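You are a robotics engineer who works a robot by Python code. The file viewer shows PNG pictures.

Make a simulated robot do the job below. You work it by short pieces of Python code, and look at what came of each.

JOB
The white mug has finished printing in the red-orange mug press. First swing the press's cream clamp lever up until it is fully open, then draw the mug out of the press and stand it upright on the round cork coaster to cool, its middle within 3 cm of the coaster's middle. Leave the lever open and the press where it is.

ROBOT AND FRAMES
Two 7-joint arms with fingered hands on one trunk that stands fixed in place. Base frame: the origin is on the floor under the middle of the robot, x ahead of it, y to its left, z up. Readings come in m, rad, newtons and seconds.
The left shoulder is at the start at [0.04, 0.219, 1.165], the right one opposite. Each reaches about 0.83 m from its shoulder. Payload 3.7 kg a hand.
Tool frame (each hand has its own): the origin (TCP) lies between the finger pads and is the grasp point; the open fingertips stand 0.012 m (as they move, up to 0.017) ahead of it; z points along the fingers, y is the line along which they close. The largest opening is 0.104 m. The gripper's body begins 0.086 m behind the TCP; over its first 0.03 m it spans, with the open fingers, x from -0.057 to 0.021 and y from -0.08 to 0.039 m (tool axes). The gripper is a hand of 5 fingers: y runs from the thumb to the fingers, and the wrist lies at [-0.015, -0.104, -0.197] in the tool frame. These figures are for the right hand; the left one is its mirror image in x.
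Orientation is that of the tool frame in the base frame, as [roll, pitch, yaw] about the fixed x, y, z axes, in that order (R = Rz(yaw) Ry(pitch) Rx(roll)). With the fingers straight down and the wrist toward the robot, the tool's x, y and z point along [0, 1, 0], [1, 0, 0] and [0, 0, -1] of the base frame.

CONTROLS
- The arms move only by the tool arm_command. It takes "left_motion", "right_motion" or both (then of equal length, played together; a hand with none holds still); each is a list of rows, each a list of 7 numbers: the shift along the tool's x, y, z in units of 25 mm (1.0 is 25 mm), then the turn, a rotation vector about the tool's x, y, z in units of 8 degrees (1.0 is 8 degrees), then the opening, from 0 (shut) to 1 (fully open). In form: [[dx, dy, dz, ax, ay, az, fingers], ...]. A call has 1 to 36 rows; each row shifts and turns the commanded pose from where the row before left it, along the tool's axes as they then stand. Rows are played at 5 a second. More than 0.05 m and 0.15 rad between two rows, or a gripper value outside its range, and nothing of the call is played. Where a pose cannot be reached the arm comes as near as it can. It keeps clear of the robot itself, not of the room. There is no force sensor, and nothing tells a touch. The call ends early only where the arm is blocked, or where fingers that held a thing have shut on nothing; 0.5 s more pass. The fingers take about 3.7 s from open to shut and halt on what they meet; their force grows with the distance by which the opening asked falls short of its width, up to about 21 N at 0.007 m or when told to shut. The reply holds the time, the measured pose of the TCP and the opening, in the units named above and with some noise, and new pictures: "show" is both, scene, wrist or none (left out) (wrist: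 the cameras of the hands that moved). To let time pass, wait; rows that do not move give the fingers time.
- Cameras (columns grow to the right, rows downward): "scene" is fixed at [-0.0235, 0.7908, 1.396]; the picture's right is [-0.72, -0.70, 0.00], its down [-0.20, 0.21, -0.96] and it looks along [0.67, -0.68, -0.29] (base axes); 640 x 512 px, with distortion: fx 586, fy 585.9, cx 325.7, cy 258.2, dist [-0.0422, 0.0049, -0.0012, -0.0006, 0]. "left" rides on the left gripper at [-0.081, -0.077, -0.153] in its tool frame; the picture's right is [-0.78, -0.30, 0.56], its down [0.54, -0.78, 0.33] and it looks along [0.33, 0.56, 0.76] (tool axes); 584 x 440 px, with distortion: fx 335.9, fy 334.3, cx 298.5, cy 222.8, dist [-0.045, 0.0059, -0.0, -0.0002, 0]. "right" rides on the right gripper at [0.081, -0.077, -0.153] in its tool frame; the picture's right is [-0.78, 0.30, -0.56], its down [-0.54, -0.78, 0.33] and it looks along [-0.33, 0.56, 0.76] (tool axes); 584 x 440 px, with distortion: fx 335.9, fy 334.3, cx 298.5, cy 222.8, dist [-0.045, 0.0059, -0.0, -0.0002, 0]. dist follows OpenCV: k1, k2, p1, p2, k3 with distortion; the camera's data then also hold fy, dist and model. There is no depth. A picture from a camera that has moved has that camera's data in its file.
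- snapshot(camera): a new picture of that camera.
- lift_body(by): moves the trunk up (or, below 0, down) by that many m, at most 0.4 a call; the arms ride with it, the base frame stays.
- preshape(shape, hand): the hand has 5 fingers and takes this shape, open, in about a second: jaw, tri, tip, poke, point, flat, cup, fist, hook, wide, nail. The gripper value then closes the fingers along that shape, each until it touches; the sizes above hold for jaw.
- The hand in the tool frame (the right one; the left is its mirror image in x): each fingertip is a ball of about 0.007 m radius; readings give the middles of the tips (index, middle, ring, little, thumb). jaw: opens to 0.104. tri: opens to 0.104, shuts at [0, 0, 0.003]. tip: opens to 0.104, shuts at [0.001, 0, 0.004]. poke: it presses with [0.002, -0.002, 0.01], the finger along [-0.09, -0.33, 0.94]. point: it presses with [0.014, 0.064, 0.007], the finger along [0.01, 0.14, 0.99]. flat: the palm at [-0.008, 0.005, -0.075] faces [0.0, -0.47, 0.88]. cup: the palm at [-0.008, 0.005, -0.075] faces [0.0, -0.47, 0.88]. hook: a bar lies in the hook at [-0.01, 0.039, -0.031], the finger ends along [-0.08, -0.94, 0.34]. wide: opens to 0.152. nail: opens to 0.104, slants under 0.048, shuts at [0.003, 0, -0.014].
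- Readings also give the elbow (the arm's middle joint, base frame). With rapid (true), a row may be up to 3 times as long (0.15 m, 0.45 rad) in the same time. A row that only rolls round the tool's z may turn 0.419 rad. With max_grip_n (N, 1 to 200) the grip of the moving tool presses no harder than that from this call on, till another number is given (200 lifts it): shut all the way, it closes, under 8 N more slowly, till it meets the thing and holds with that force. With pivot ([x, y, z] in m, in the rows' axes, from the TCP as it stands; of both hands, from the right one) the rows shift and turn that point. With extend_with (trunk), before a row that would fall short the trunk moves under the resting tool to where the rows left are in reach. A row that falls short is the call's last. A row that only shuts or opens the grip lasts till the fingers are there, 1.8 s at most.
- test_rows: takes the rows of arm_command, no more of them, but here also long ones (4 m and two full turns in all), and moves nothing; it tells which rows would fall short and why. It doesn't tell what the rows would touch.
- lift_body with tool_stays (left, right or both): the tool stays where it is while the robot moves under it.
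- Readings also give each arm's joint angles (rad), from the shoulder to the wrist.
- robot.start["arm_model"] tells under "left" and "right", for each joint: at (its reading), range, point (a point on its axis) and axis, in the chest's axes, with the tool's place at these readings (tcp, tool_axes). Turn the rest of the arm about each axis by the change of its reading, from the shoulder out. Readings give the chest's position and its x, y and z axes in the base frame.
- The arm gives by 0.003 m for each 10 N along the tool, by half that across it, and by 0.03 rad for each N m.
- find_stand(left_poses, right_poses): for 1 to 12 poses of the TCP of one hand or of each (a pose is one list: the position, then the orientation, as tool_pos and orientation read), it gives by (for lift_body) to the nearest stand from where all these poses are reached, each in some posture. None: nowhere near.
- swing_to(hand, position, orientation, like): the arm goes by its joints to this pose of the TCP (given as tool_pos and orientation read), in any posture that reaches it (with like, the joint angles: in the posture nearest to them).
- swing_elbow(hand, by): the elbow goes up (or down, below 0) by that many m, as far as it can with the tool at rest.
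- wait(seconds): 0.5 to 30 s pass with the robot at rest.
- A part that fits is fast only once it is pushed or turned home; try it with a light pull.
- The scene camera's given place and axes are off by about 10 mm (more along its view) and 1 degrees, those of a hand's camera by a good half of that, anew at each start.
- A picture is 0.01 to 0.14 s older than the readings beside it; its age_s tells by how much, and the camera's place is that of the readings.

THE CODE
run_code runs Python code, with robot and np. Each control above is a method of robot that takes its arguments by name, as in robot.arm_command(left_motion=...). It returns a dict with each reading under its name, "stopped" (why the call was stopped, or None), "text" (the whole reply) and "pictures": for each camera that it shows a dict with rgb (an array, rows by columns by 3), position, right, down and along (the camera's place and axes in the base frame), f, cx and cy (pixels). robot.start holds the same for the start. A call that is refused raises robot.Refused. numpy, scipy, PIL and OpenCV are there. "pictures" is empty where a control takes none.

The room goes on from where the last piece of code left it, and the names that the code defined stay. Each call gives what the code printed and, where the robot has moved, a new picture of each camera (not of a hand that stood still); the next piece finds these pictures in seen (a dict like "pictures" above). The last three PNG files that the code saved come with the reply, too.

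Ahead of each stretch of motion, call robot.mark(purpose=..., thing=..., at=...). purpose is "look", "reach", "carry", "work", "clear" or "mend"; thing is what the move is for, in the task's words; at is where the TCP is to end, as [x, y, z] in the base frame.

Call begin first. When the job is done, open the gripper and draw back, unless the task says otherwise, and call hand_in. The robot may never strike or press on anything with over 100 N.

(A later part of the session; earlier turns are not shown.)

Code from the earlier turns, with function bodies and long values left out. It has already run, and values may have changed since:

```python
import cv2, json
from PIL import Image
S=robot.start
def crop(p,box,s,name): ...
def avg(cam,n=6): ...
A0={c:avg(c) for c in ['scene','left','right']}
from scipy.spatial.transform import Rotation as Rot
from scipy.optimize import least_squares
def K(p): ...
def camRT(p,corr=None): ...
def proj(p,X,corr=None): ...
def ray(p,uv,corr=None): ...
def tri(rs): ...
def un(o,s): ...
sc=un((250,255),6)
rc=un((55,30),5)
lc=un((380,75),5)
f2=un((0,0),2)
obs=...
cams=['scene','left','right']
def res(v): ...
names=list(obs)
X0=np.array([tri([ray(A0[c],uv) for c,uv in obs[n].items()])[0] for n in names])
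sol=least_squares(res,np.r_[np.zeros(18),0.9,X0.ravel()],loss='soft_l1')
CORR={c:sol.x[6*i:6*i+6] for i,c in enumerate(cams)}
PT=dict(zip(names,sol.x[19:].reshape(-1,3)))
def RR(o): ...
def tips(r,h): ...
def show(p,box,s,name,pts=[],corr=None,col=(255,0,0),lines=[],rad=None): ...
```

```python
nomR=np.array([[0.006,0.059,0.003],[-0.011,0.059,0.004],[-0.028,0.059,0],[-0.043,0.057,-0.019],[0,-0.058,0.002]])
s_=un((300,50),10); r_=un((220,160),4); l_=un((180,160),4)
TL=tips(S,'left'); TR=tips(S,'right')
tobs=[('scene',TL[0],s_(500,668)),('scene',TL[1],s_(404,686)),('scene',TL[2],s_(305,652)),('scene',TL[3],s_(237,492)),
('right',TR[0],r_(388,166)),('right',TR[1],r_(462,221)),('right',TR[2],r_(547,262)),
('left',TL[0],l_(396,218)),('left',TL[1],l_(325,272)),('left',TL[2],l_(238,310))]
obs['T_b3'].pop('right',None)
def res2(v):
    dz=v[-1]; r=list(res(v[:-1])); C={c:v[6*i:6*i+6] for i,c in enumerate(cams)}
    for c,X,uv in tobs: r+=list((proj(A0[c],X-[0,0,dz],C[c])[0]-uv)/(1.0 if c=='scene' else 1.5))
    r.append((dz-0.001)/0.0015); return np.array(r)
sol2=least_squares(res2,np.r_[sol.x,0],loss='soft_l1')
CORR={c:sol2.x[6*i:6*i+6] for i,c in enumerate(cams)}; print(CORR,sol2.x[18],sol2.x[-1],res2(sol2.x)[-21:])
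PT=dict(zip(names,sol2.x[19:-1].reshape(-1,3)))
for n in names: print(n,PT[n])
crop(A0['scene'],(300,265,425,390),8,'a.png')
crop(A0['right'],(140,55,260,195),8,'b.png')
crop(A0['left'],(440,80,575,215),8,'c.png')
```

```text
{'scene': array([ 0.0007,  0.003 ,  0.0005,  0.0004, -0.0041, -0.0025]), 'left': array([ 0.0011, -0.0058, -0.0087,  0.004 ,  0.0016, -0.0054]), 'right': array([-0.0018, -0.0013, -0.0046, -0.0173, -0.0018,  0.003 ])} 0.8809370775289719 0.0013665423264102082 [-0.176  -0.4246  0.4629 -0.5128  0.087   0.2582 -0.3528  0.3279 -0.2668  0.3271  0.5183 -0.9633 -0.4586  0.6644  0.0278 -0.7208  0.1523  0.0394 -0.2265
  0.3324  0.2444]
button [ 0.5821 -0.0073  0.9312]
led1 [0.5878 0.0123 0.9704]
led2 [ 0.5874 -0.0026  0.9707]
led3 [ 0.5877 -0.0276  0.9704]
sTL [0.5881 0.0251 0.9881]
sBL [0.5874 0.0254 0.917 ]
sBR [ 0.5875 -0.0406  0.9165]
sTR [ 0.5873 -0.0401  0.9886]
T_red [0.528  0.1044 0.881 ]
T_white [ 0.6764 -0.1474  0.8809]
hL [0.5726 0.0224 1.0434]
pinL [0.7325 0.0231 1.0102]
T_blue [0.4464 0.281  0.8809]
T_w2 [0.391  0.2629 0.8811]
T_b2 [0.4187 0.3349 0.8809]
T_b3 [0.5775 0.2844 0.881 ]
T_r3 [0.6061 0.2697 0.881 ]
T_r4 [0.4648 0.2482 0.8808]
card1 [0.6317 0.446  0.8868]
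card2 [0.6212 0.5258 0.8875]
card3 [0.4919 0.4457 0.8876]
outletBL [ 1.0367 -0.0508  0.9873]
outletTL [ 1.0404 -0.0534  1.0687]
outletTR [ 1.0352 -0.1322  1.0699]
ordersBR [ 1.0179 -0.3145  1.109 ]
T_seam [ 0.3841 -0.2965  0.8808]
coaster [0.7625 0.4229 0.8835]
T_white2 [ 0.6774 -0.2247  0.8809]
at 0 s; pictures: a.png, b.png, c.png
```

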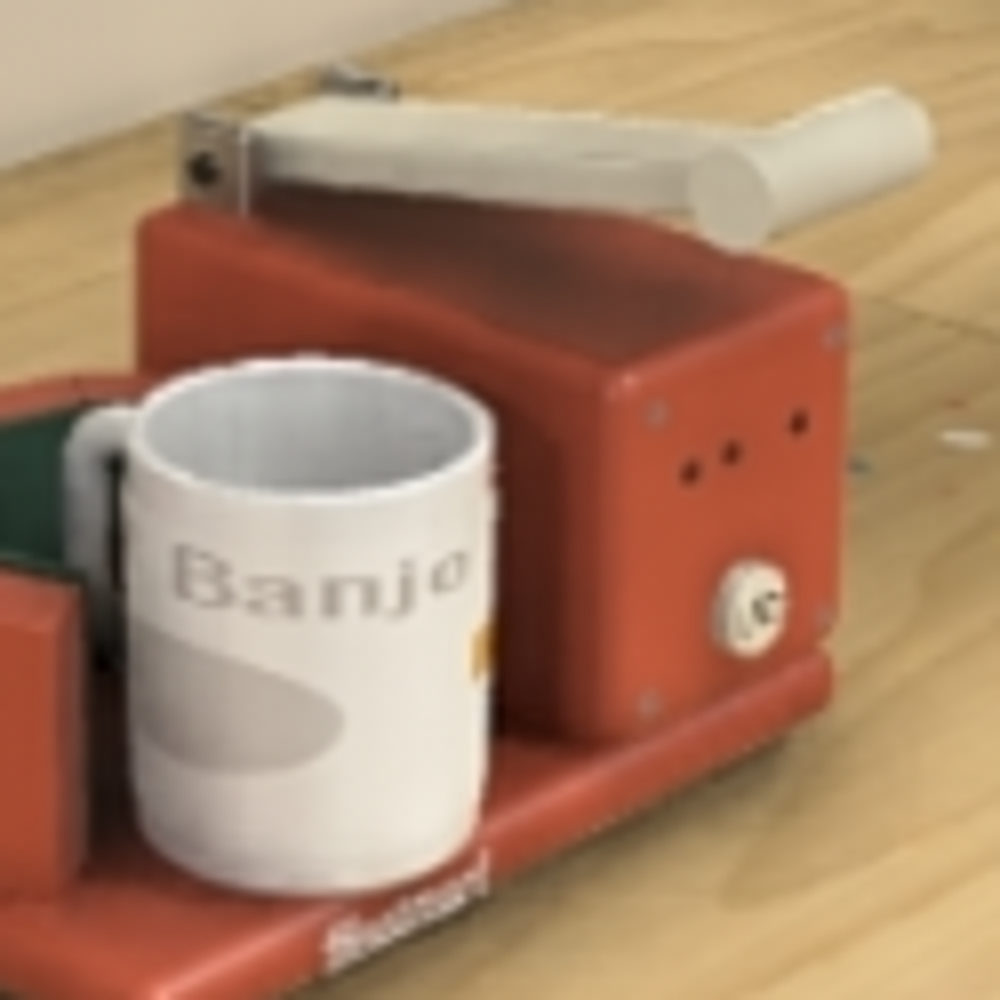

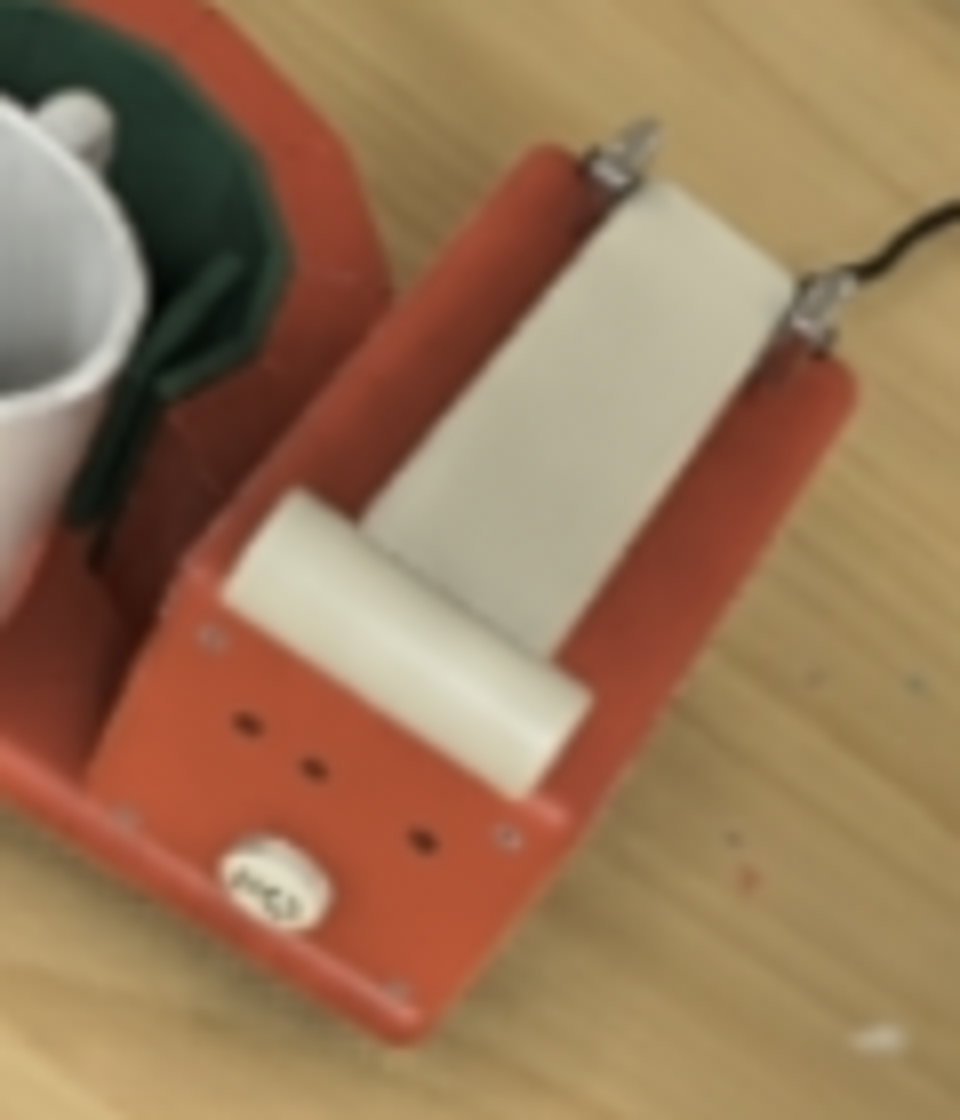

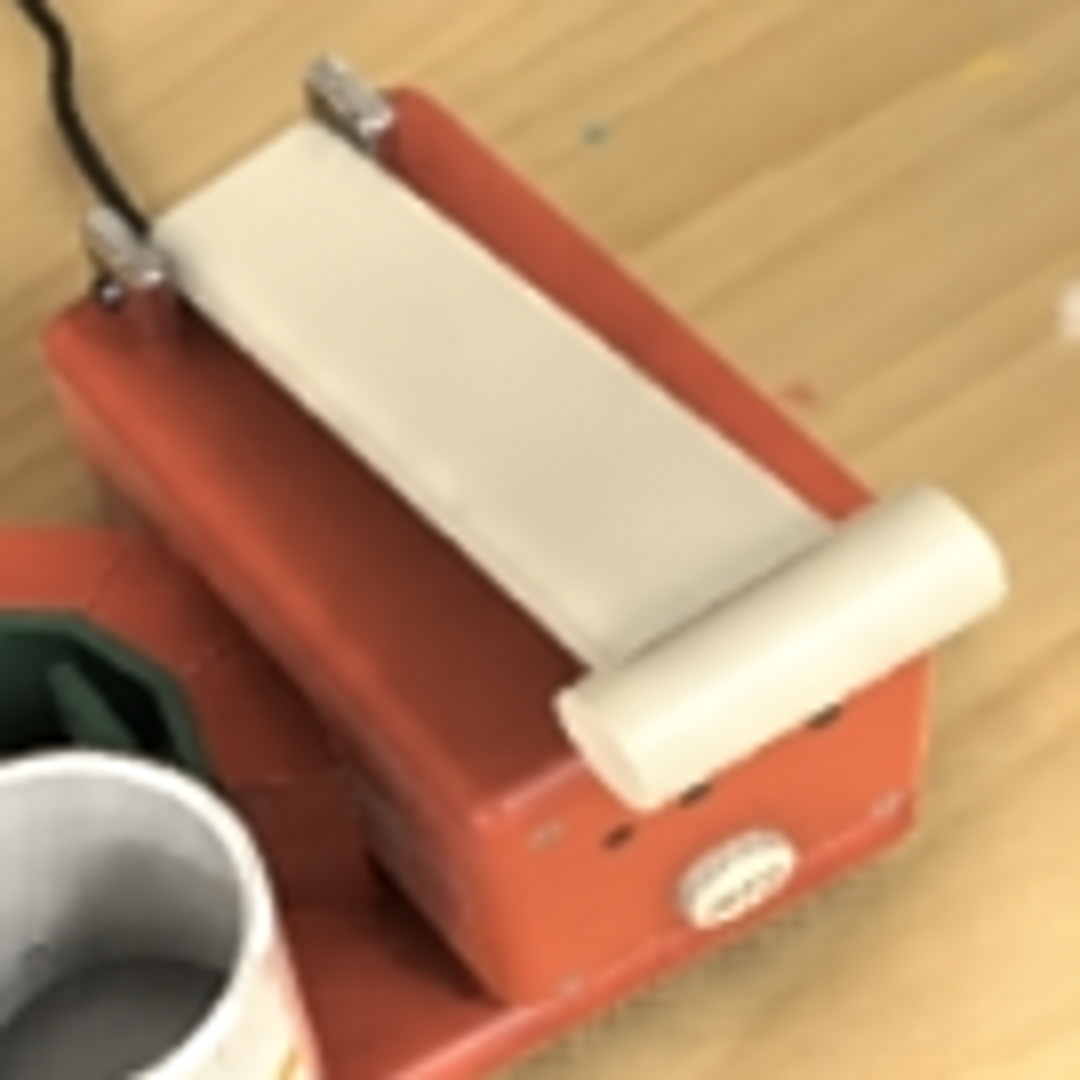

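```python
def onz(p,uv,z,corr=None):
    t,d=ray(p,uv,corr); return t+d*(z-t[2])/d[2]
s8=un((300,265),8)
rim={'scene':[s8(*q) for q in [(130,430),(200,370),(310,356),(420,372),(494,430),(420,489),(310,502),(200,488)]],
'right':[rc(*q) for q in [(221,237),(260,173),(330,155),(430,183),(500,255),(517,310),(480,370),(400,389),(300,355),(240,295)]],
'left':[lc(*q) for q in [(203,620),(240,538),(345,493),(430,515),(470,595),(430,683),(325,727),(240,700)]]}
def rr(v):
    return [np.linalg.norm(onz(A0[c],uv,v[2],CORR[c])[:2]-v[:2])-v[3] for c in rim for uv in rim[c]]
m=least_squares(rr,[.62,.12,1.0,.04]); print(m.x,np.std(m.fun)); MUG=m.x
def circ(c,r,ax=2):
    a=np.linspace(0,2*np.pi,49); e=np.eye(3)[[i for i in range(3) if i!=ax]]
    return np.array(c)+r*(np.outer(np.cos(a),e[0])+np.outer(np.sin(a),e[1]))
T3=lambda **k: tri([ray(A0[c],uv,CORR[c]) for c,uv in k.items()])
print('handle top',T3(scene=sc(365,378),right=rc(473,195),left=lc(238,490)))
print('base corner FL',T3(scene=sc(412,808),right=rc(60,360),left=lc(238,877)))
print('box corner',T3(scene=sc(765,345),right=rc(548,482),left=lc(603,533)))
print('cradle FL top',T3(scene=sc(345,516),right=rc(183,178),left=lc(158,722)))
print('cradle back',T3(right=rc(556,128),left=lc(272,354)))
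print('pad top back',T3(right=rc(570,290),left=lc(338,443)))
L=[circ(MUG[:3],MUG[3]),circ([MUG[0],MUG[1],.906],MUG[3]),circ([.5726,.0224,1.0434],.012,1),circ([.5726,-.0405,1.0434],.012,1),circ(PT['coaster'],.05),[[.7325,.04,1.0102],[.7325,-.05,1.0102]]]
show(A0['scene'],(250,255,430,405),6,'a.png',[],CORR['scene'],lines=L)
show(A0['right'],(55,30,265,200),5,'b.png',[],CORR['right'],lines=L)
show(A0['left'],(280,75,580,275),4,'c.png',[],CORR['left'],lines=L)
```

```text
[0.6183 0.1064 1.0005 0.0403] 0.0005449591922231855
handle top (array([0.6847, 0.108 , 0.9811]), [np.float64(0.0014283033552784231), np.float64(0.0011602585216837983), np.float64(0.0009801885111605953)])
base corner FL (array([0.5926, 0.1815, 0.9025]), [np.float64(0.0004135537322847307), np.float64(0.0007600469443472526), np.float64(0.0007935094711252322)])
box corner (array([0.593 , 0.0328, 0.9973]), [np.float64(0.0002546755234086101), np.float64(0.0007596325165108424), np.float64(0.0008890855010757191)])
cradle FL top (array([0.6282, 0.1707, 0.9742]), [np.float64(0.0015572151493829058), np.float64(0.0016455441349251486), np.float64(0.0007164199574520266)])
cradle back (array([0.6718, 0.0832, 1.0478]), [np.float64(0.006597681276432765), np.float64(0.006597681276432651)])
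pad top back (array([0.6878, 0.0707, 0.9658]), [np.float64(0.0001161305391909012), np.float64(0.0001161305391909577)])
at 0 s; pictures: a.png, b.png, c.png
```

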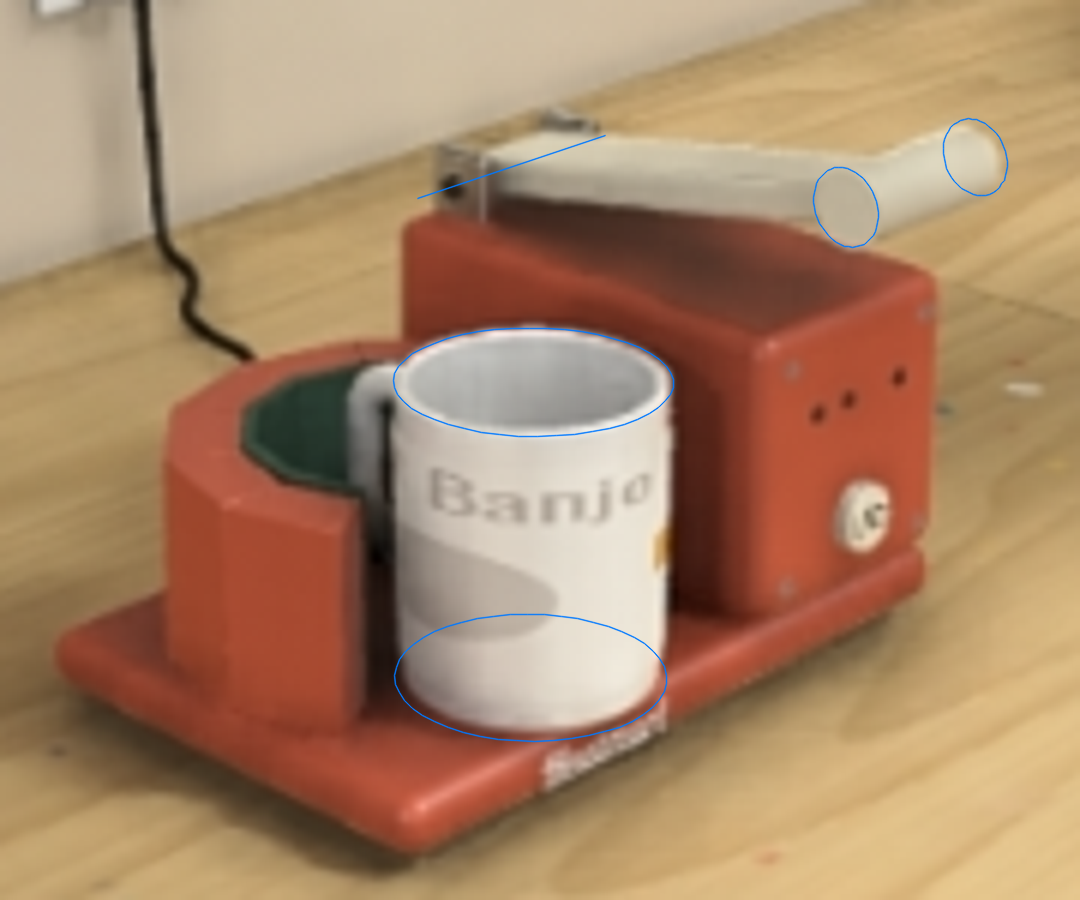

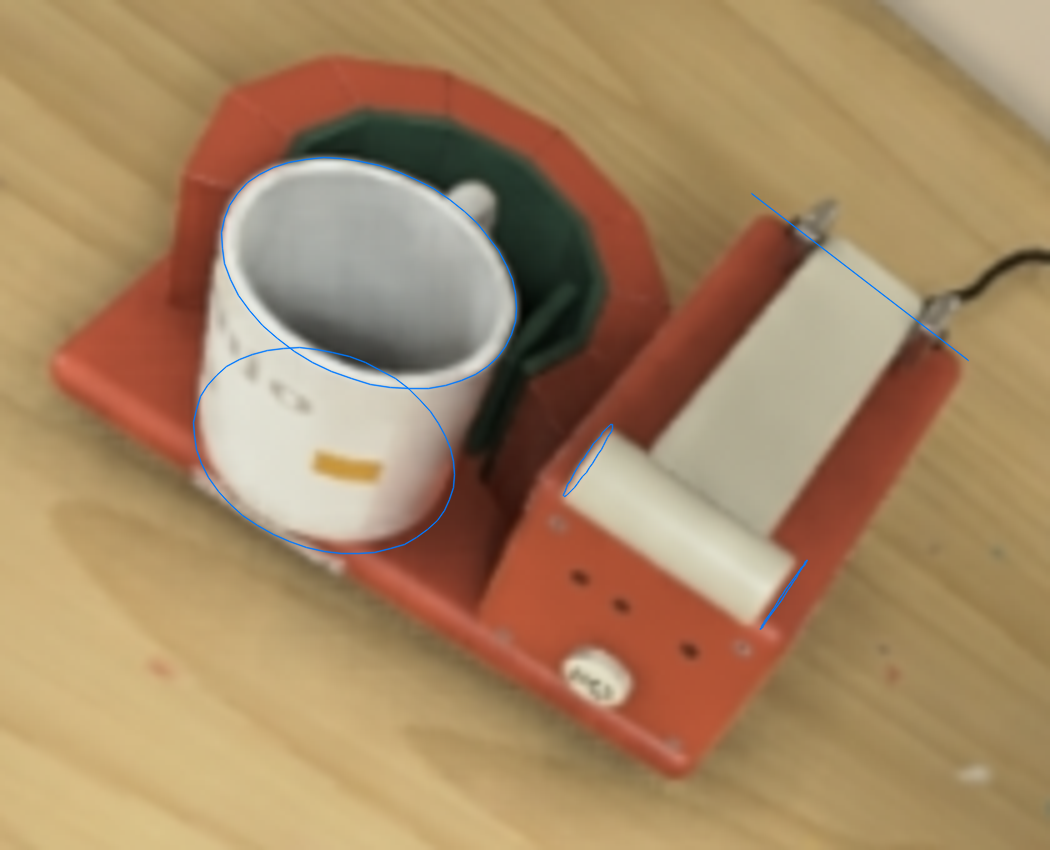

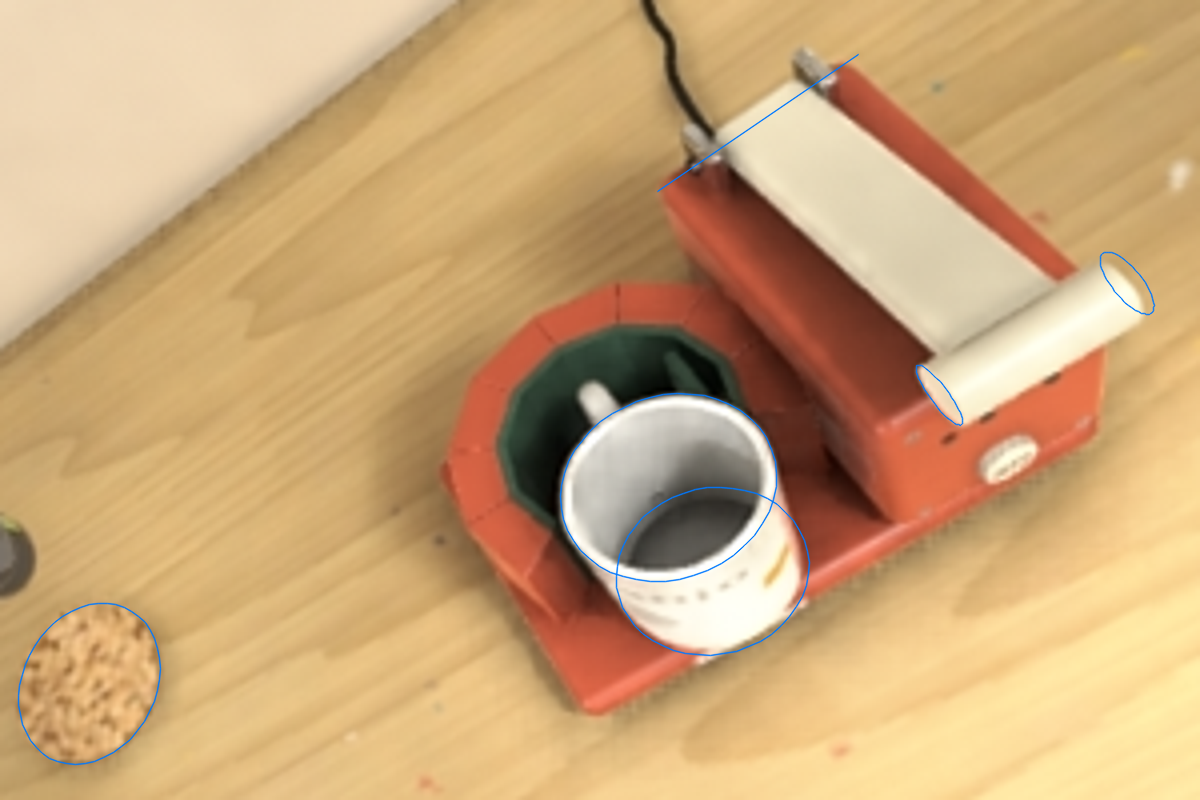

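```python
for q in [(345,516),(362,497),(222,503),(168,412),(243,440),(285,480)]: print('scene cradle',q,onz(A0['scene'],sc(*q),.974,CORR['scene']))
for q in [(158,722),(193,665),(88,657),(60,570),(88,475),(168,398),(272,354),(132,622),(122,555),(145,487),(272,406),(350,408),(410,448),(432,510)]: print('left cradle',q,onz(A0['left'],lc(*q),.974,CORR['left']))
for q in [(527,368),(583,345),(606,288),(570,290),(515,345)]: print('right cradle',q,onz(A0['right'],rc(*q),.974,CORR['right']),onz(A0['right'],rc(*q),.966,CORR['right']))
# shelf front edge: line along y, seen by scene and left
def plane(c,a,b):
    t,d1=ray(A0[c],f2(*a),CORR[c]); _,d2=ray(A0[c],f2(*b),CORR[c]); n=np.cross(d1,d2); return n,n@t
n1,c1=plane('scene',(0,248),(630,217)); n2,c2=plane('left',(0,470),(430,2))
print('shelf lower front edge',np.linalg.solve(np.array([n1,n2,[0,1,0]]),[c1,c2,.2]))
print('teal corner',T3(scene=f2(112,902),left=f2(520,680)), onz(A0['scene'],f2(135,1020),.9,CORR['scene']))
from scipy.spatial.transform import Slerp
from scipy.interpolate import CubicSpline
def pose(r,h): return np.array(r[h+'_tool_pos'],float),RR(r[h+'_orientation'])
def rows_of(p0,R0,seq):
    out=[]
    for p,R,g in seq:
        d=R0.T@(p-p0); w=Rot.from_matrix(R0.T@R).as_rotvec()
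        assert np.linalg.norm(d)<.05 and np.linalg.norm(w)<.15,(d,w)
        out.append([*(d/.025),*(np.degrees(w)/8),float(np.clip(g,0,1))]); p0,R0=p,R
    return [[float(x) for x in r] for r in out]
def bez(P,t):
    P=[np.array(p,float) for p in P]
    while len(P)>1: P=[a*(1-t)+b*t for a,b in zip(P,P[1:])]
    return P[0]
ease=lambda t:.5-.5*np.cos(np.pi*np.clip(t,0,1))
def flow(P,Ra,Rb,ga,gb,n,rf=1.0):
    sl=Slerp([0,1],Rot.from_matrix([Ra,Rb]))
    return [(bez(P,ease(i/n)),sl(ease(i/n/rf)).as_matrix(),ga+(gb-ga)*min(1,i/n/.8)) for i in range(1,n+1)]
def Rlev(phi):
    a=np.radians(phi); return np.array([[0,1,0],[np.sin(a),0,np.cos(a)],[np.cos(a),0,-np.sin(a)]]).T
HINGE=np.array([.7325,0.0,1.0102]); LL=.1633; TH0=11.7
def phi_of(th): return 30+(th-TH0)*0.5
def lev(th):
    a=np.radians(th); R=Rlev(phi_of(th)); return HINGE+LL*np.array([-np.cos(a),0,np.sin(a)]),R
def Rmug(phi,psi):
    a=np.radians(phi); R=np.array([[-np.sin(a),0,-np.cos(a)],[0,1,0],[np.cos(a),0,-np.sin(a)]]).T
    return Rot.from_euler('z',psi,degrees=True).as_matrix()@R
P6=lambda p,R:[*map(float,p),*map(float,Rot.from_matrix(R).as_euler('xyz'))]
p0,R0=pose(S,'right'); pg,Rg=lev(TH0); pre=pg-.06*Rg[:,2]
seq=flow([p0,p0+[.03,.06,-.08],pre-.07*Rg[:,2],pre],R0,Rg,1,.55,14)+flow([pre,pg],Rg,Rg,.55,.55,4)+[(*lev(t),.2) for t in np.arange(20,116,8)]
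print(robot.test_rows(right_motion=rows_of(p0,R0,seq))['text'])
for phi in [20,30,45]:
    print(phi,robot.find_stand(left_poses=[P6([.618,.106,.98],Rmug(phi,0)),P6([.55,.106,1.03],Rmug(phi,0)),P6([.7625,.423,.96],Rmug(phi,-5)),P6([.7625,.423,1.03],Rmug(phi,-5))])['text'])
```

```text
scene cradle (345, 516) [0.6313 0.1691 0.974 ]
scene cradle (362, 497) [0.6371 0.1569 0.974 ]
scene cradle (222, 503) [0.6623 0.1876 0.974 ]
scene cradle (168, 412) [0.7223 0.1556 0.974 ]
scene cradle (243, 440) [0.6909 0.1538 0.974 ]
scene cradle (285, 480) [0.6612 0.1644 0.974 ]
left cradle (158, 722) [0.628  0.1714 0.974 ]
left cradle (193, 665) [0.6396 0.1515 0.974 ]
left cradle (88, 657) [0.664 0.18  0.974]
left cradle (60, 570) [0.7011 0.1724 0.974 ]
left cradle (88, 475) [0.7294 0.1458 0.974 ]
left cradle (168, 398) [0.7382 0.1073 0.974 ]
left cradle (272, 354) [0.729  0.0703 0.974 ]
left cradle (132, 622) [0.6666 0.1609 0.974 ]
left cradle (122, 555) [0.6921 0.1513 0.974 ]
left cradle (145, 487) [0.7112 0.1316 0.974 ]
left cradle (272, 406) [0.7104 0.081  0.974 ]
left cradle (350, 408) [0.6923 0.0616 0.974 ]
left cradle (410, 448) [0.6664 0.055  0.974 ]
left cradle (432, 510) [0.6423 0.0618 0.974 ]
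right cradle (527, 368) [0.6424 0.063  0.974 ] [0.6488 0.0646 0.966 ]
right cradle (583, 345) [0.6641 0.0549 0.974 ] [0.6709 0.0563 0.966 ]
right cradle (606, 288) [0.6908 0.0611 0.974 ] [0.698  0.0627 0.966 ]
right cradle (570, 290) [0.6805 0.069  0.974 ] [0.6876 0.0707 0.966 ]
right cradle (515, 345) [0.6474 0.0702 0.974 ] [0.6539 0.0719 0.966 ]
shelf lower front edge [0.8792 0.2    1.3376]
teal corner (array([0.6012, 0.5791, 0.9565]), [np.float64(0.028809297431831006), np.float64(0.02880929743183132)]) [0.6023 0.5977 0.9   ]
right hand would fall short: row 29, 30 (row 29: the arm is stretched; short by 0.009 m and 0.017 rad; no clear posture reaches the last pose from here; with extend_with the robot looks for a place from which the rows are in reach)
right fingertips at the last pose, as now bent (base frame): [[0.84, 0.006, 1.178], [0.841, -0.011, 1.177], [0.84, -0.028, 1.181], [0.834, -0.043, 1.199], [0.725, 0.0, 1.154]]
20 by: -0.1
30 by: -0.1
45 by: 0.0
at 0 s; pictures: scene
```

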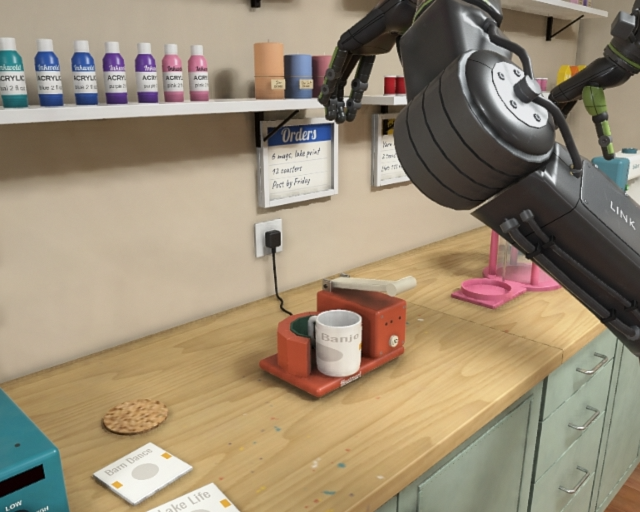

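```python
CMD={'right':pose(S,'right'),'left':pose(S,'left')}
def go(h,seq,**k):
    r=robot.arm_command(**{h+'_motion':rows_of(*CMD[h],seq)},**k)
    p,R=pose(r,h); CMD[h]=(seq[-1][0],seq[-1][1]) if r['stopped'] is None else (p,R)
    print('stopped',r['stopped'],'t',r['clock'],'pos',p,'err',p-seq[-1][0],Rot.from_matrix(seq[-1][1].T@R).as_rotvec(),'open',r[h+'_opening'],'\n tips',r[h+'_fingertips'],'\n elbow',r[h+'_elbow'],'q',r[h+'_joint angles'],'chest',r['chest position'])
    return r
robot.mark(purpose='reach',thing="the press's cream clamp lever",at=[float(x) for x in pg])
pre=pg-.05*Rg[:,2]
r=go('right',flow([p0,p0+[.04,.06,-.07],pre-.07*Rg[:,2],pre],R0,Rg,1,.5,14))
```

```text
stopped None t 3.9 pos [ 0.5287 -0.0011  1.0718] err [-0.0006 -0.0011  0.0035] [ 0.0006  0.0028 -0.0016] open 0.0508 
 tips [[0.0062, 0.0333, 0.0048], [-0.0115, 0.033, 0.0039], [-0.0273, 0.0343, 0.0], [-0.0415, 0.0365, -0.0114], [-0.0001, -0.0335, 0.0027]] 
 elbow [0.3258, -0.2, 1.308] q [2.079, -0.009, -2.363, 2.087, -2.864, 1.801, -0.67] chest [0.0022, 0.0025, 1.1657]
at 4 s; pictures: scene, right
```

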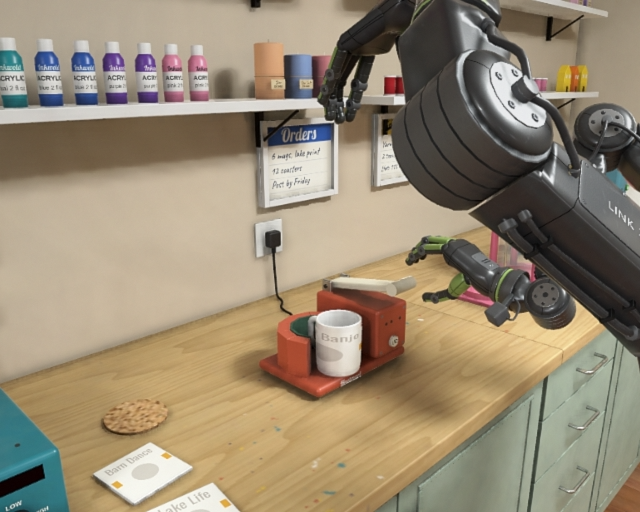

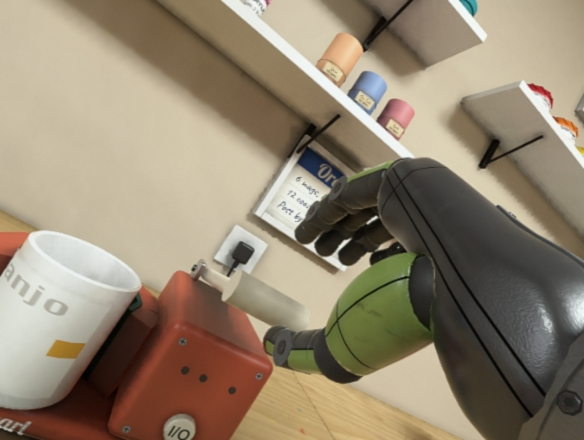

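```python
A1={c:avg(c,4) for c in ['scene','right']}; r1=r
def levlines(th):
    a=np.radians(th); c=HINGE+LL*np.array([-np.cos(a),0,np.sin(a)])
    return [circ(c+[0,.0224,0],.0115,1),circ(c+[0,-.0376,0],.0115,1),[HINGE+[0,.012,0],c+[0,.012,0]]]
L=[circ(MUG[:3],MUG[3]),circ([MUG[0],MUG[1],.906],MUG[3])]+levlines(TH0)
pts=[PT[n] for n in ['button','led1','led2','led3','sTL','sBL','sTR','pinL','hL','outletBL','outletTL','outletTR']]
show(A1['right'],(0,180,400,440),3,'a.png',pts+list(tips(r,'right')),CORR['right'],lines=L)
show(A1['scene'],(300,220,500,400),6,'b.png',pts+list(tips(r,'right')),CORR['scene'],lines=L)
seq=flow([pre,pg],Rg,Rg,.5,.4,4)+[(*lev(t),.2) for t in np.arange(16,98,5)]
print(robot.test_rows(right_motion=rows_of(*CMD['right'],seq))['text'])
print(A1['right']['position'],pose(r,'right')[0]+pose(r,'right')[1]@[.081,-.077,-.153])
```

```text
every row is in reach
right fingertips at the last pose, as now bent (base frame): [[0.781, 0.006, 1.182], [0.781, -0.011, 1.182], [0.781, -0.027, 1.186], [0.779, -0.042, 1.198], [0.717, 0.0, 1.162]]
[0.3578 0.0805 1.0805] [0.3574 0.0794 1.0817]
at 4 s; pictures: scene, a.png, b.png
```

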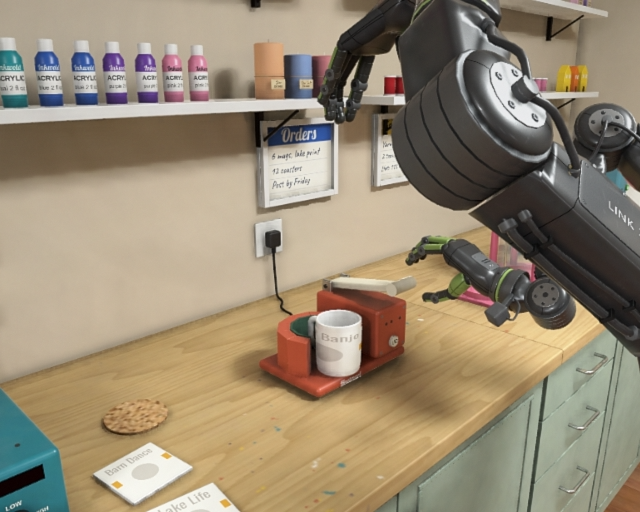

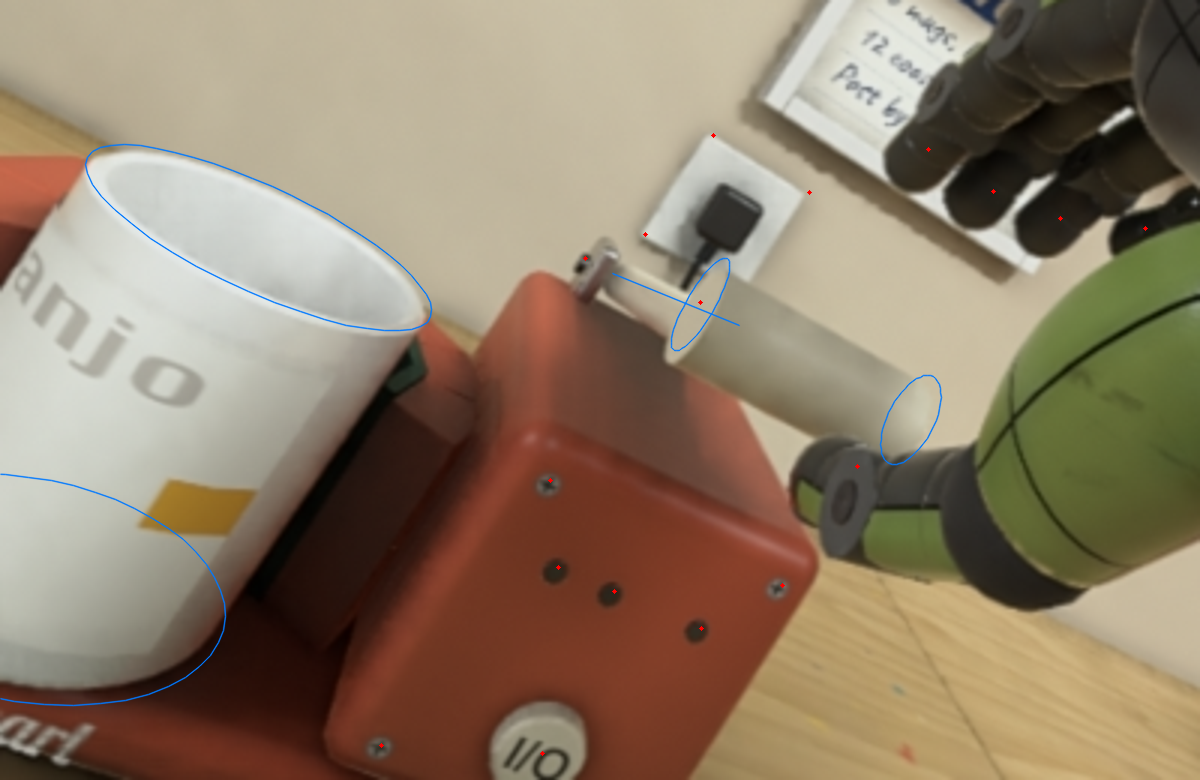

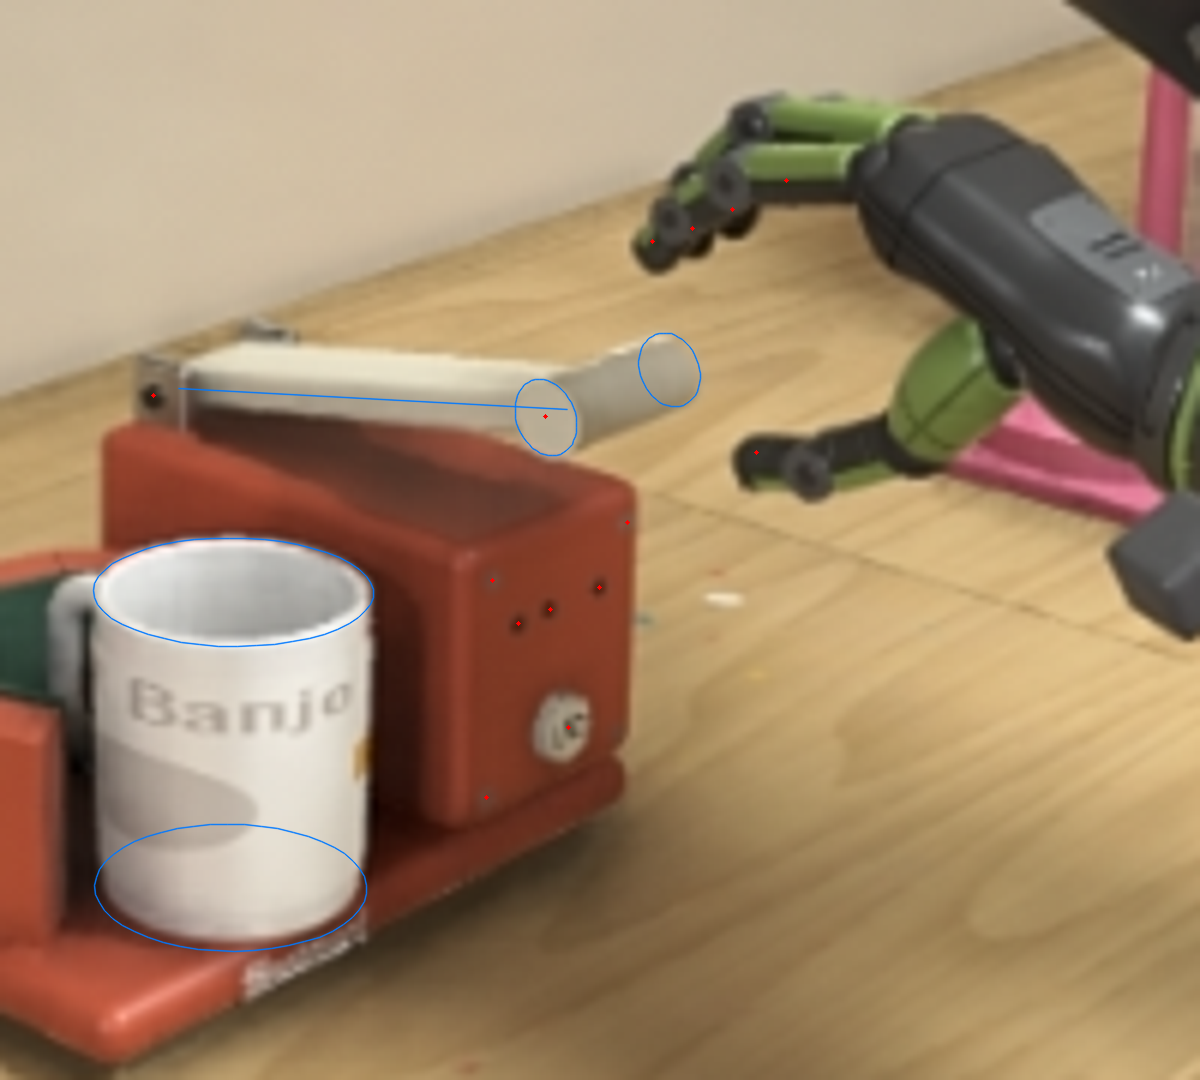

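```python
r3=un((0,180),3)
VW={'scene':(A0['scene'],'scene'),'left':(A0['left'],'left'),'right':(A0['right'],'right'),'r1':(A1['right'],'right')}
for n,q in dict(button=(537,756),led1=(555,571),led2=(609,594),led3=(696,630),sTL=(547,484),sBL=(378,748),sTR=(777,588),pinL=(581,264),hL=(694,317),outletBL=(642,235),outletTL=(712,132),outletTR=(807,191),ordersBR=(1033,275)).items(): obs[n]['r1']=r3(*q)
s6=un((300,220),6); T1=tips(r1,'right')
def res3(v):
    C={c:v[6*i:6*i+6] for i,c in enumerate(cams)}; zt=v[18]; dz=v[19]; E={'scene':np.zeros(6),'left':np.zeros(6),'right':v[20:26],'r1':v[26:32]}; X=v[32:].reshape(-1,3); r=[]
    for n,x in zip(names,X):
        for w,uv in obs[n].items(): r+=list((proj(VW[w][0],x,C[VW[w][1]]+E[w])[0]-uv)/0.4)
        if n.startswith('T_'): r.append((x[2]-zt)/0.0005)
    r+=list(C['scene']/np.array([.006,.006,.01,.01,.01,.01]))
    for c in ['left','right']: r+=list(C[c]/np.array([.0035,.0035,.005,.006,.006,.006]))
    r+=list(v[20:32]/np.tile([.0007]*3+[.002]*3,2))
    for c,X_,uv in tobs: r+=list((proj(A0[c],X_-[0,0,dz],C[c])[0]-uv)/(1.0 if c=='scene' else 1.5))
    for i,q in [(0,(655,251)),(4,(754,459))]: r+=list((proj(A0['scene'],T1[i]+dz*Rg[:,2],C['scene'])[0]-s6(*q))/.8)
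    for i,q in [(0,(915,162)),(1,(975,200)),(2,(1045,228))]: r+=list((proj(A1['right'],T1[i]+dz*Rg[:,2],C['right']+E['r1'])[0]-r3(*q))/2)
    r.append((dz-0.001)/0.0015); return np.array(r)
sol3=least_squares(res3,np.r_[sol2.x[:19],0.001,np.zeros(12),sol2.x[19:-1]],loss='soft_l1')
CORR={c:sol3.x[6*i:6*i+6] for i,c in enumerate(cams)}; print(CORR,sol3.x[18:32],res3(sol3.x)[-11:])
PT=dict(zip(names,sol3.x[32:].reshape(-1,3)))
for n in ['hL','pinL','sTL','sTR','sBL','sBR','coaster']: print(n,PT[n])
m=least_squares(rr,[.62,.12,1.0,.04]); print(m.x,np.std(m.fun)); MUG=m.x
```

```text
{'scene': array([ 0.0015,  0.0036,  0.0001,  0.0016, -0.005 , -0.0029]), 'left': array([ 0.0009, -0.006 , -0.0094,  0.0049,  0.0018, -0.0071]), 'right': array([-0.0011, -0.0027, -0.0053, -0.0199, -0.0007,  0.0002])} [ 0.8806  0.0009  0.0002 -0.0002 -0.0003  0.0008  0.0008  0.0004  0.0009 -0.001   0.0001 -0.0002  0.0006 -0.0005] [-0.8773 -1.3198  0.1915 -0.8195  0.3522 -0.5051  1.1627  0.1728  0.5181 -0.0779 -0.0448]
hL [0.5741 0.0207 1.042 ]
pinL [0.7344 0.0219 1.0093]
sTL [0.5889 0.0243 0.9886]
sTR [ 0.5884 -0.0411  0.9889]
sBL [0.5884 0.0242 0.9168]
sBR [ 0.5886 -0.0417  0.9166]
coaster [0.7634 0.4227 0.8833]
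[0.6187 0.1056 1.0007 0.0403] 0.000513403488784971
at 4 s; pictures: none, as the robot has not moved
```

```python
HINGE=np.array([.7338,-0.001,1.0096]); LL=.1631; TH0=11.5
def lev(th):
    a=np.radians(th); R=Rlev(phi_of(th)); return HINGE+LL*np.array([-np.cos(a),0,np.sin(a)])+.002*R[:,2],R
pg,Rg=lev(TH0)
sn=robot.snapshot(camera='right'); print(sn.keys())
pc=A1['right']; Rc,tc=camRT(pc); Rc0,tc0=camRT(A0['right'])
Rt=Rc@Rc0.T@R0; pt=tc+Rc@Rc0.T@(p0-tc0); print('tcp from camera',pt,pt-pre)
CMD['right']=(pre+np.array([0,-.0005,.0022]),CMD['right'][1])
robot.mark(purpose='reach',thing="the press's cream clamp lever",at=[float(x) for x in pg])
seq=flow([CMD['right'][0],pg],Rg,Rg,.5,.38,5)+[(pg,Rg,0.0)]
r=go('right',seq,max_grip_n=12)
A2={c:avg(c,2) for c in ['scene','right']}
show(A2['right'],(100,130,450,440),3,'a.png',list(tips(r,'right')),CORR['right'],lines=levlines(TH0))
show(A2['scene'],(300,220,500,400),6,'b.png',pts+list(tips(r,'right')),CORR['scene'],lines=levlines(TH0))
```

```text
dict_keys(['stopped', 'text', 'taken', 'pictures'])
tcp from camera [0.529  0.0001 1.0695] [-0.0003  0.0001  0.0012]
stopped None t 7.0 pos [ 0.5745 -0.0013  1.0426] err [-0.0012 -0.0003  0.0015] [ 0.0016  0.0018 -0.0033] open 0.0184 
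 tips [[0.0058, 0.0151, 0.0041], [-0.011, 0.0162, 0.004], [-0.028, 0.0163, 0.0006], [-0.0427, 0.0122, -0.0115], [-0.0001, -0.0179, 0.0026]] 
 elbow [0.3248, -0.1768, 1.2981] q [2.054, -0.093, -2.508, 1.908, -2.862, 1.66, -0.557] chest [0.0024, 0.0021, 1.1642]
at 7 s; pictures: scene, right, a.png, b.png
```

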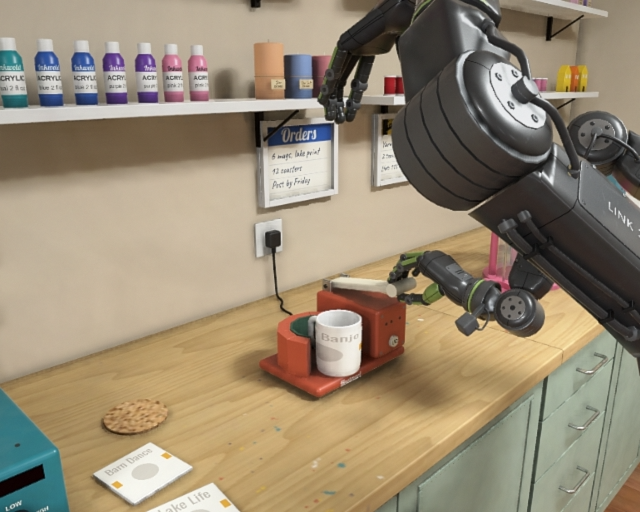

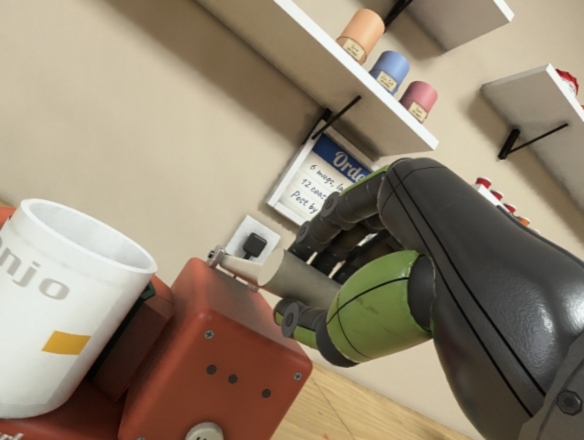

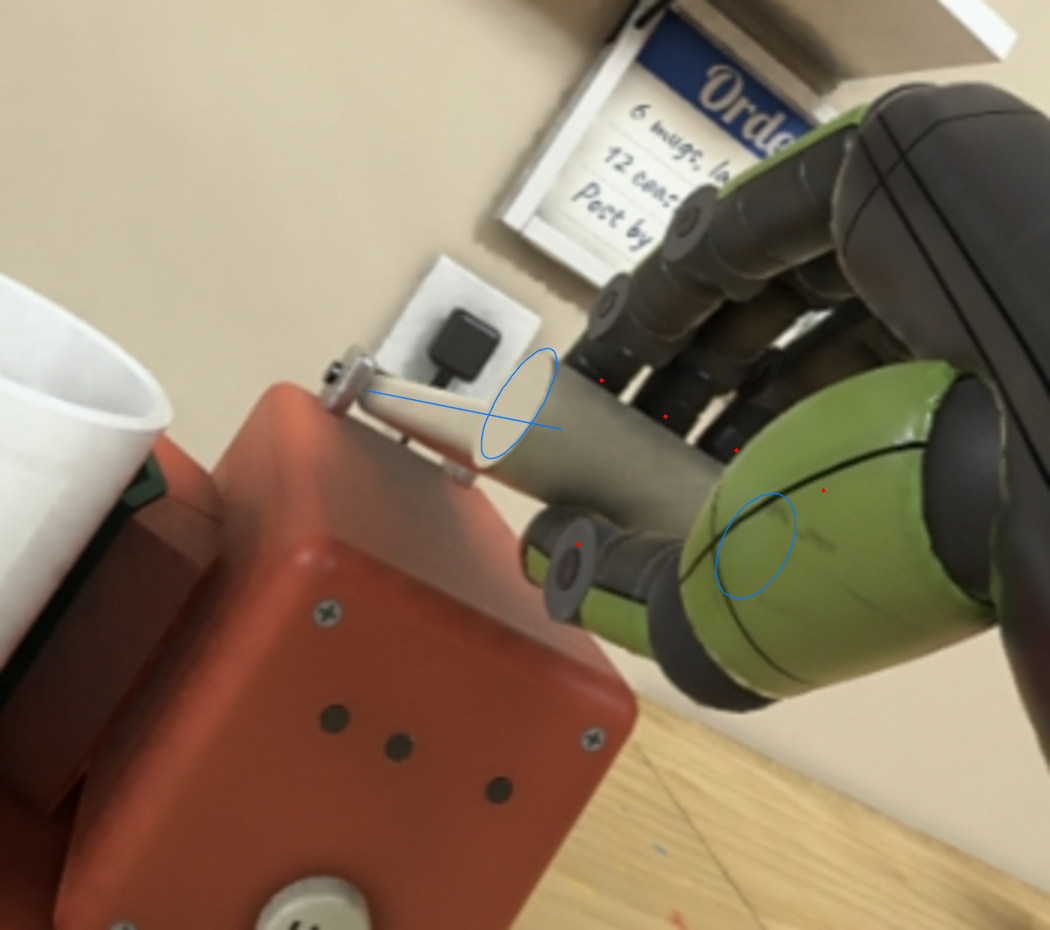

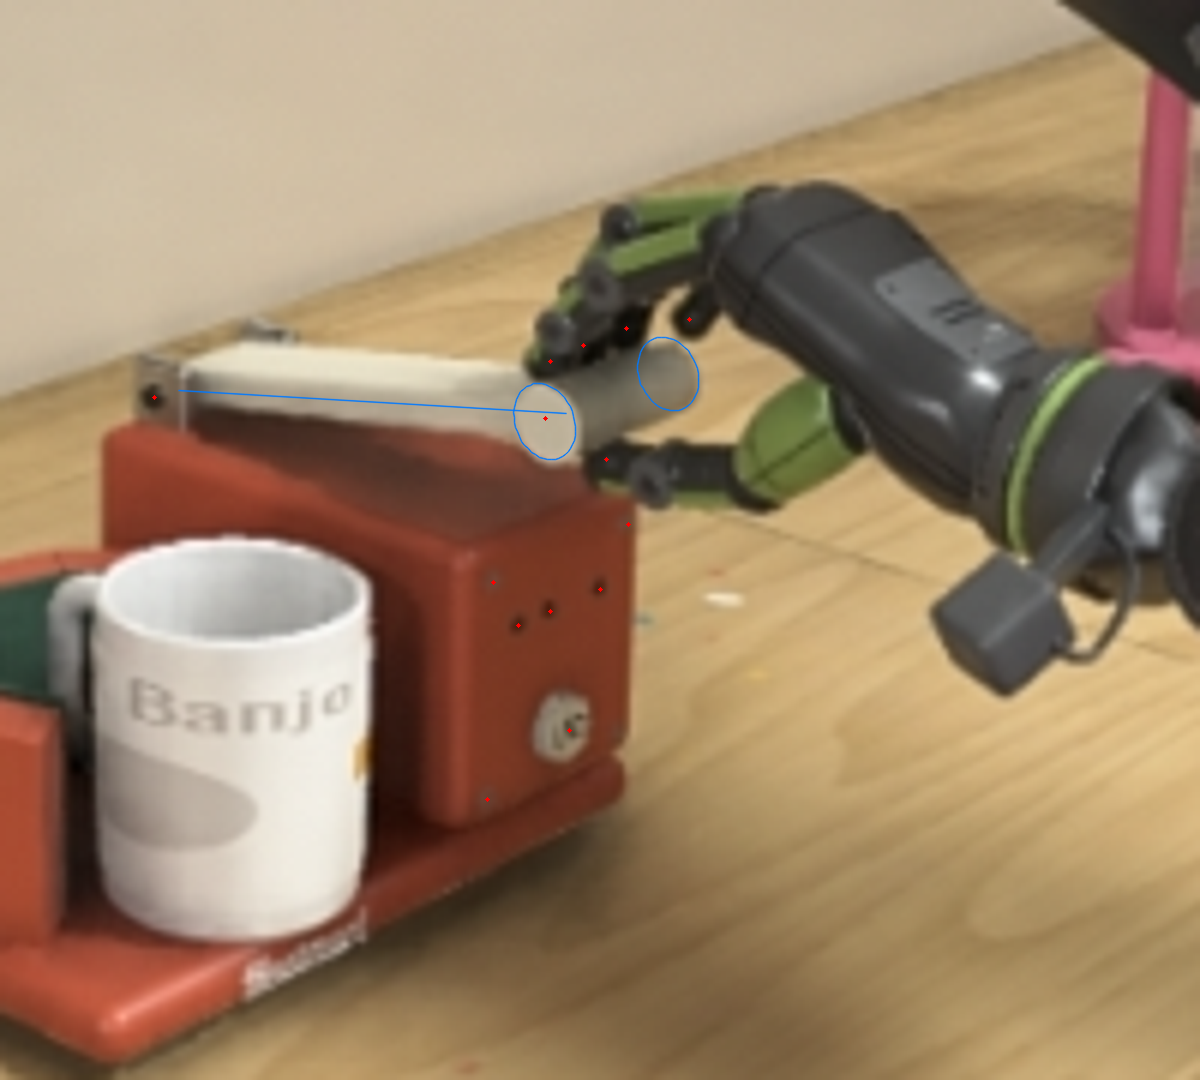

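```python
TH=TH0
def shift(a,b,box):
    g=lambda p:cv2.cvtColor(np.asarray(p['rgb']).astype(np.uint8),cv2.COLOR_RGB2GRAY).astype(np.float32)[box[1]:box[3],box[0]:box[2]]
    try: return cv2.findTransformECC(g(a),g(b),np.eye(2,3,dtype=np.float32),cv2.MOTION_TRANSLATION,(3,100,1e-5),None,1)[1][:,2]
    except Exception as e: return None
def check(r):
    global AA
    AA={c:avg(c,2) for c in ['scene','right']}
    print('press shift px: button',shift(A0['scene'],AA['scene'],(380,312,404,354)),'corner',shift(A0['scene'],AA['scene'],(255,345,325,402)))
    show(AA['right'],(0,100,450,440),3,'a.png',list(tips(r,'right')),CORR['right'],lines=levlines(TH))
    show(AA['scene'],(250,160,480,405),4,'b.png',pts+list(tips(r,'right')),CORR['scene'],lines=levlines(TH))
def swing(th,n):
    global TH
    robot.mark(purpose='work',thing="the press's cream clamp lever",at=[float(x) for x in lev(th)[0]])
    r=go('right',[(*lev(t),0.0) for t in np.linspace(TH,th,n+1)[1:]]); TH=th; check(r); return r
r=swing(44,10)
```

```text
stopped None t 9.6 pos [ 0.6171 -0.0017  1.1202] err [-0.0008 -0.0007 -0.0013] [ 0.002   0.0036 -0.0038] open 0.0171 
 tips [[0.0064, 0.014, 0.0043], [-0.0108, 0.015, 0.0043], [-0.0264, 0.0154, -0.0006], [-0.0427, 0.0122, -0.0115], [-0.0001, -0.0179, 0.0026]] 
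 elbow [0.3092, -0.2661, 1.3241] q [2.136, 0.195, -2.152, 1.782, -2.618, 1.239, -1.096] chest [0.0034, 0.0013, 1.1649]
press shift px: button [-0.0315  0.0732] corner [-0.0485  0.0028]
at 10 s; pictures: scene, right, a.png, b.png
```

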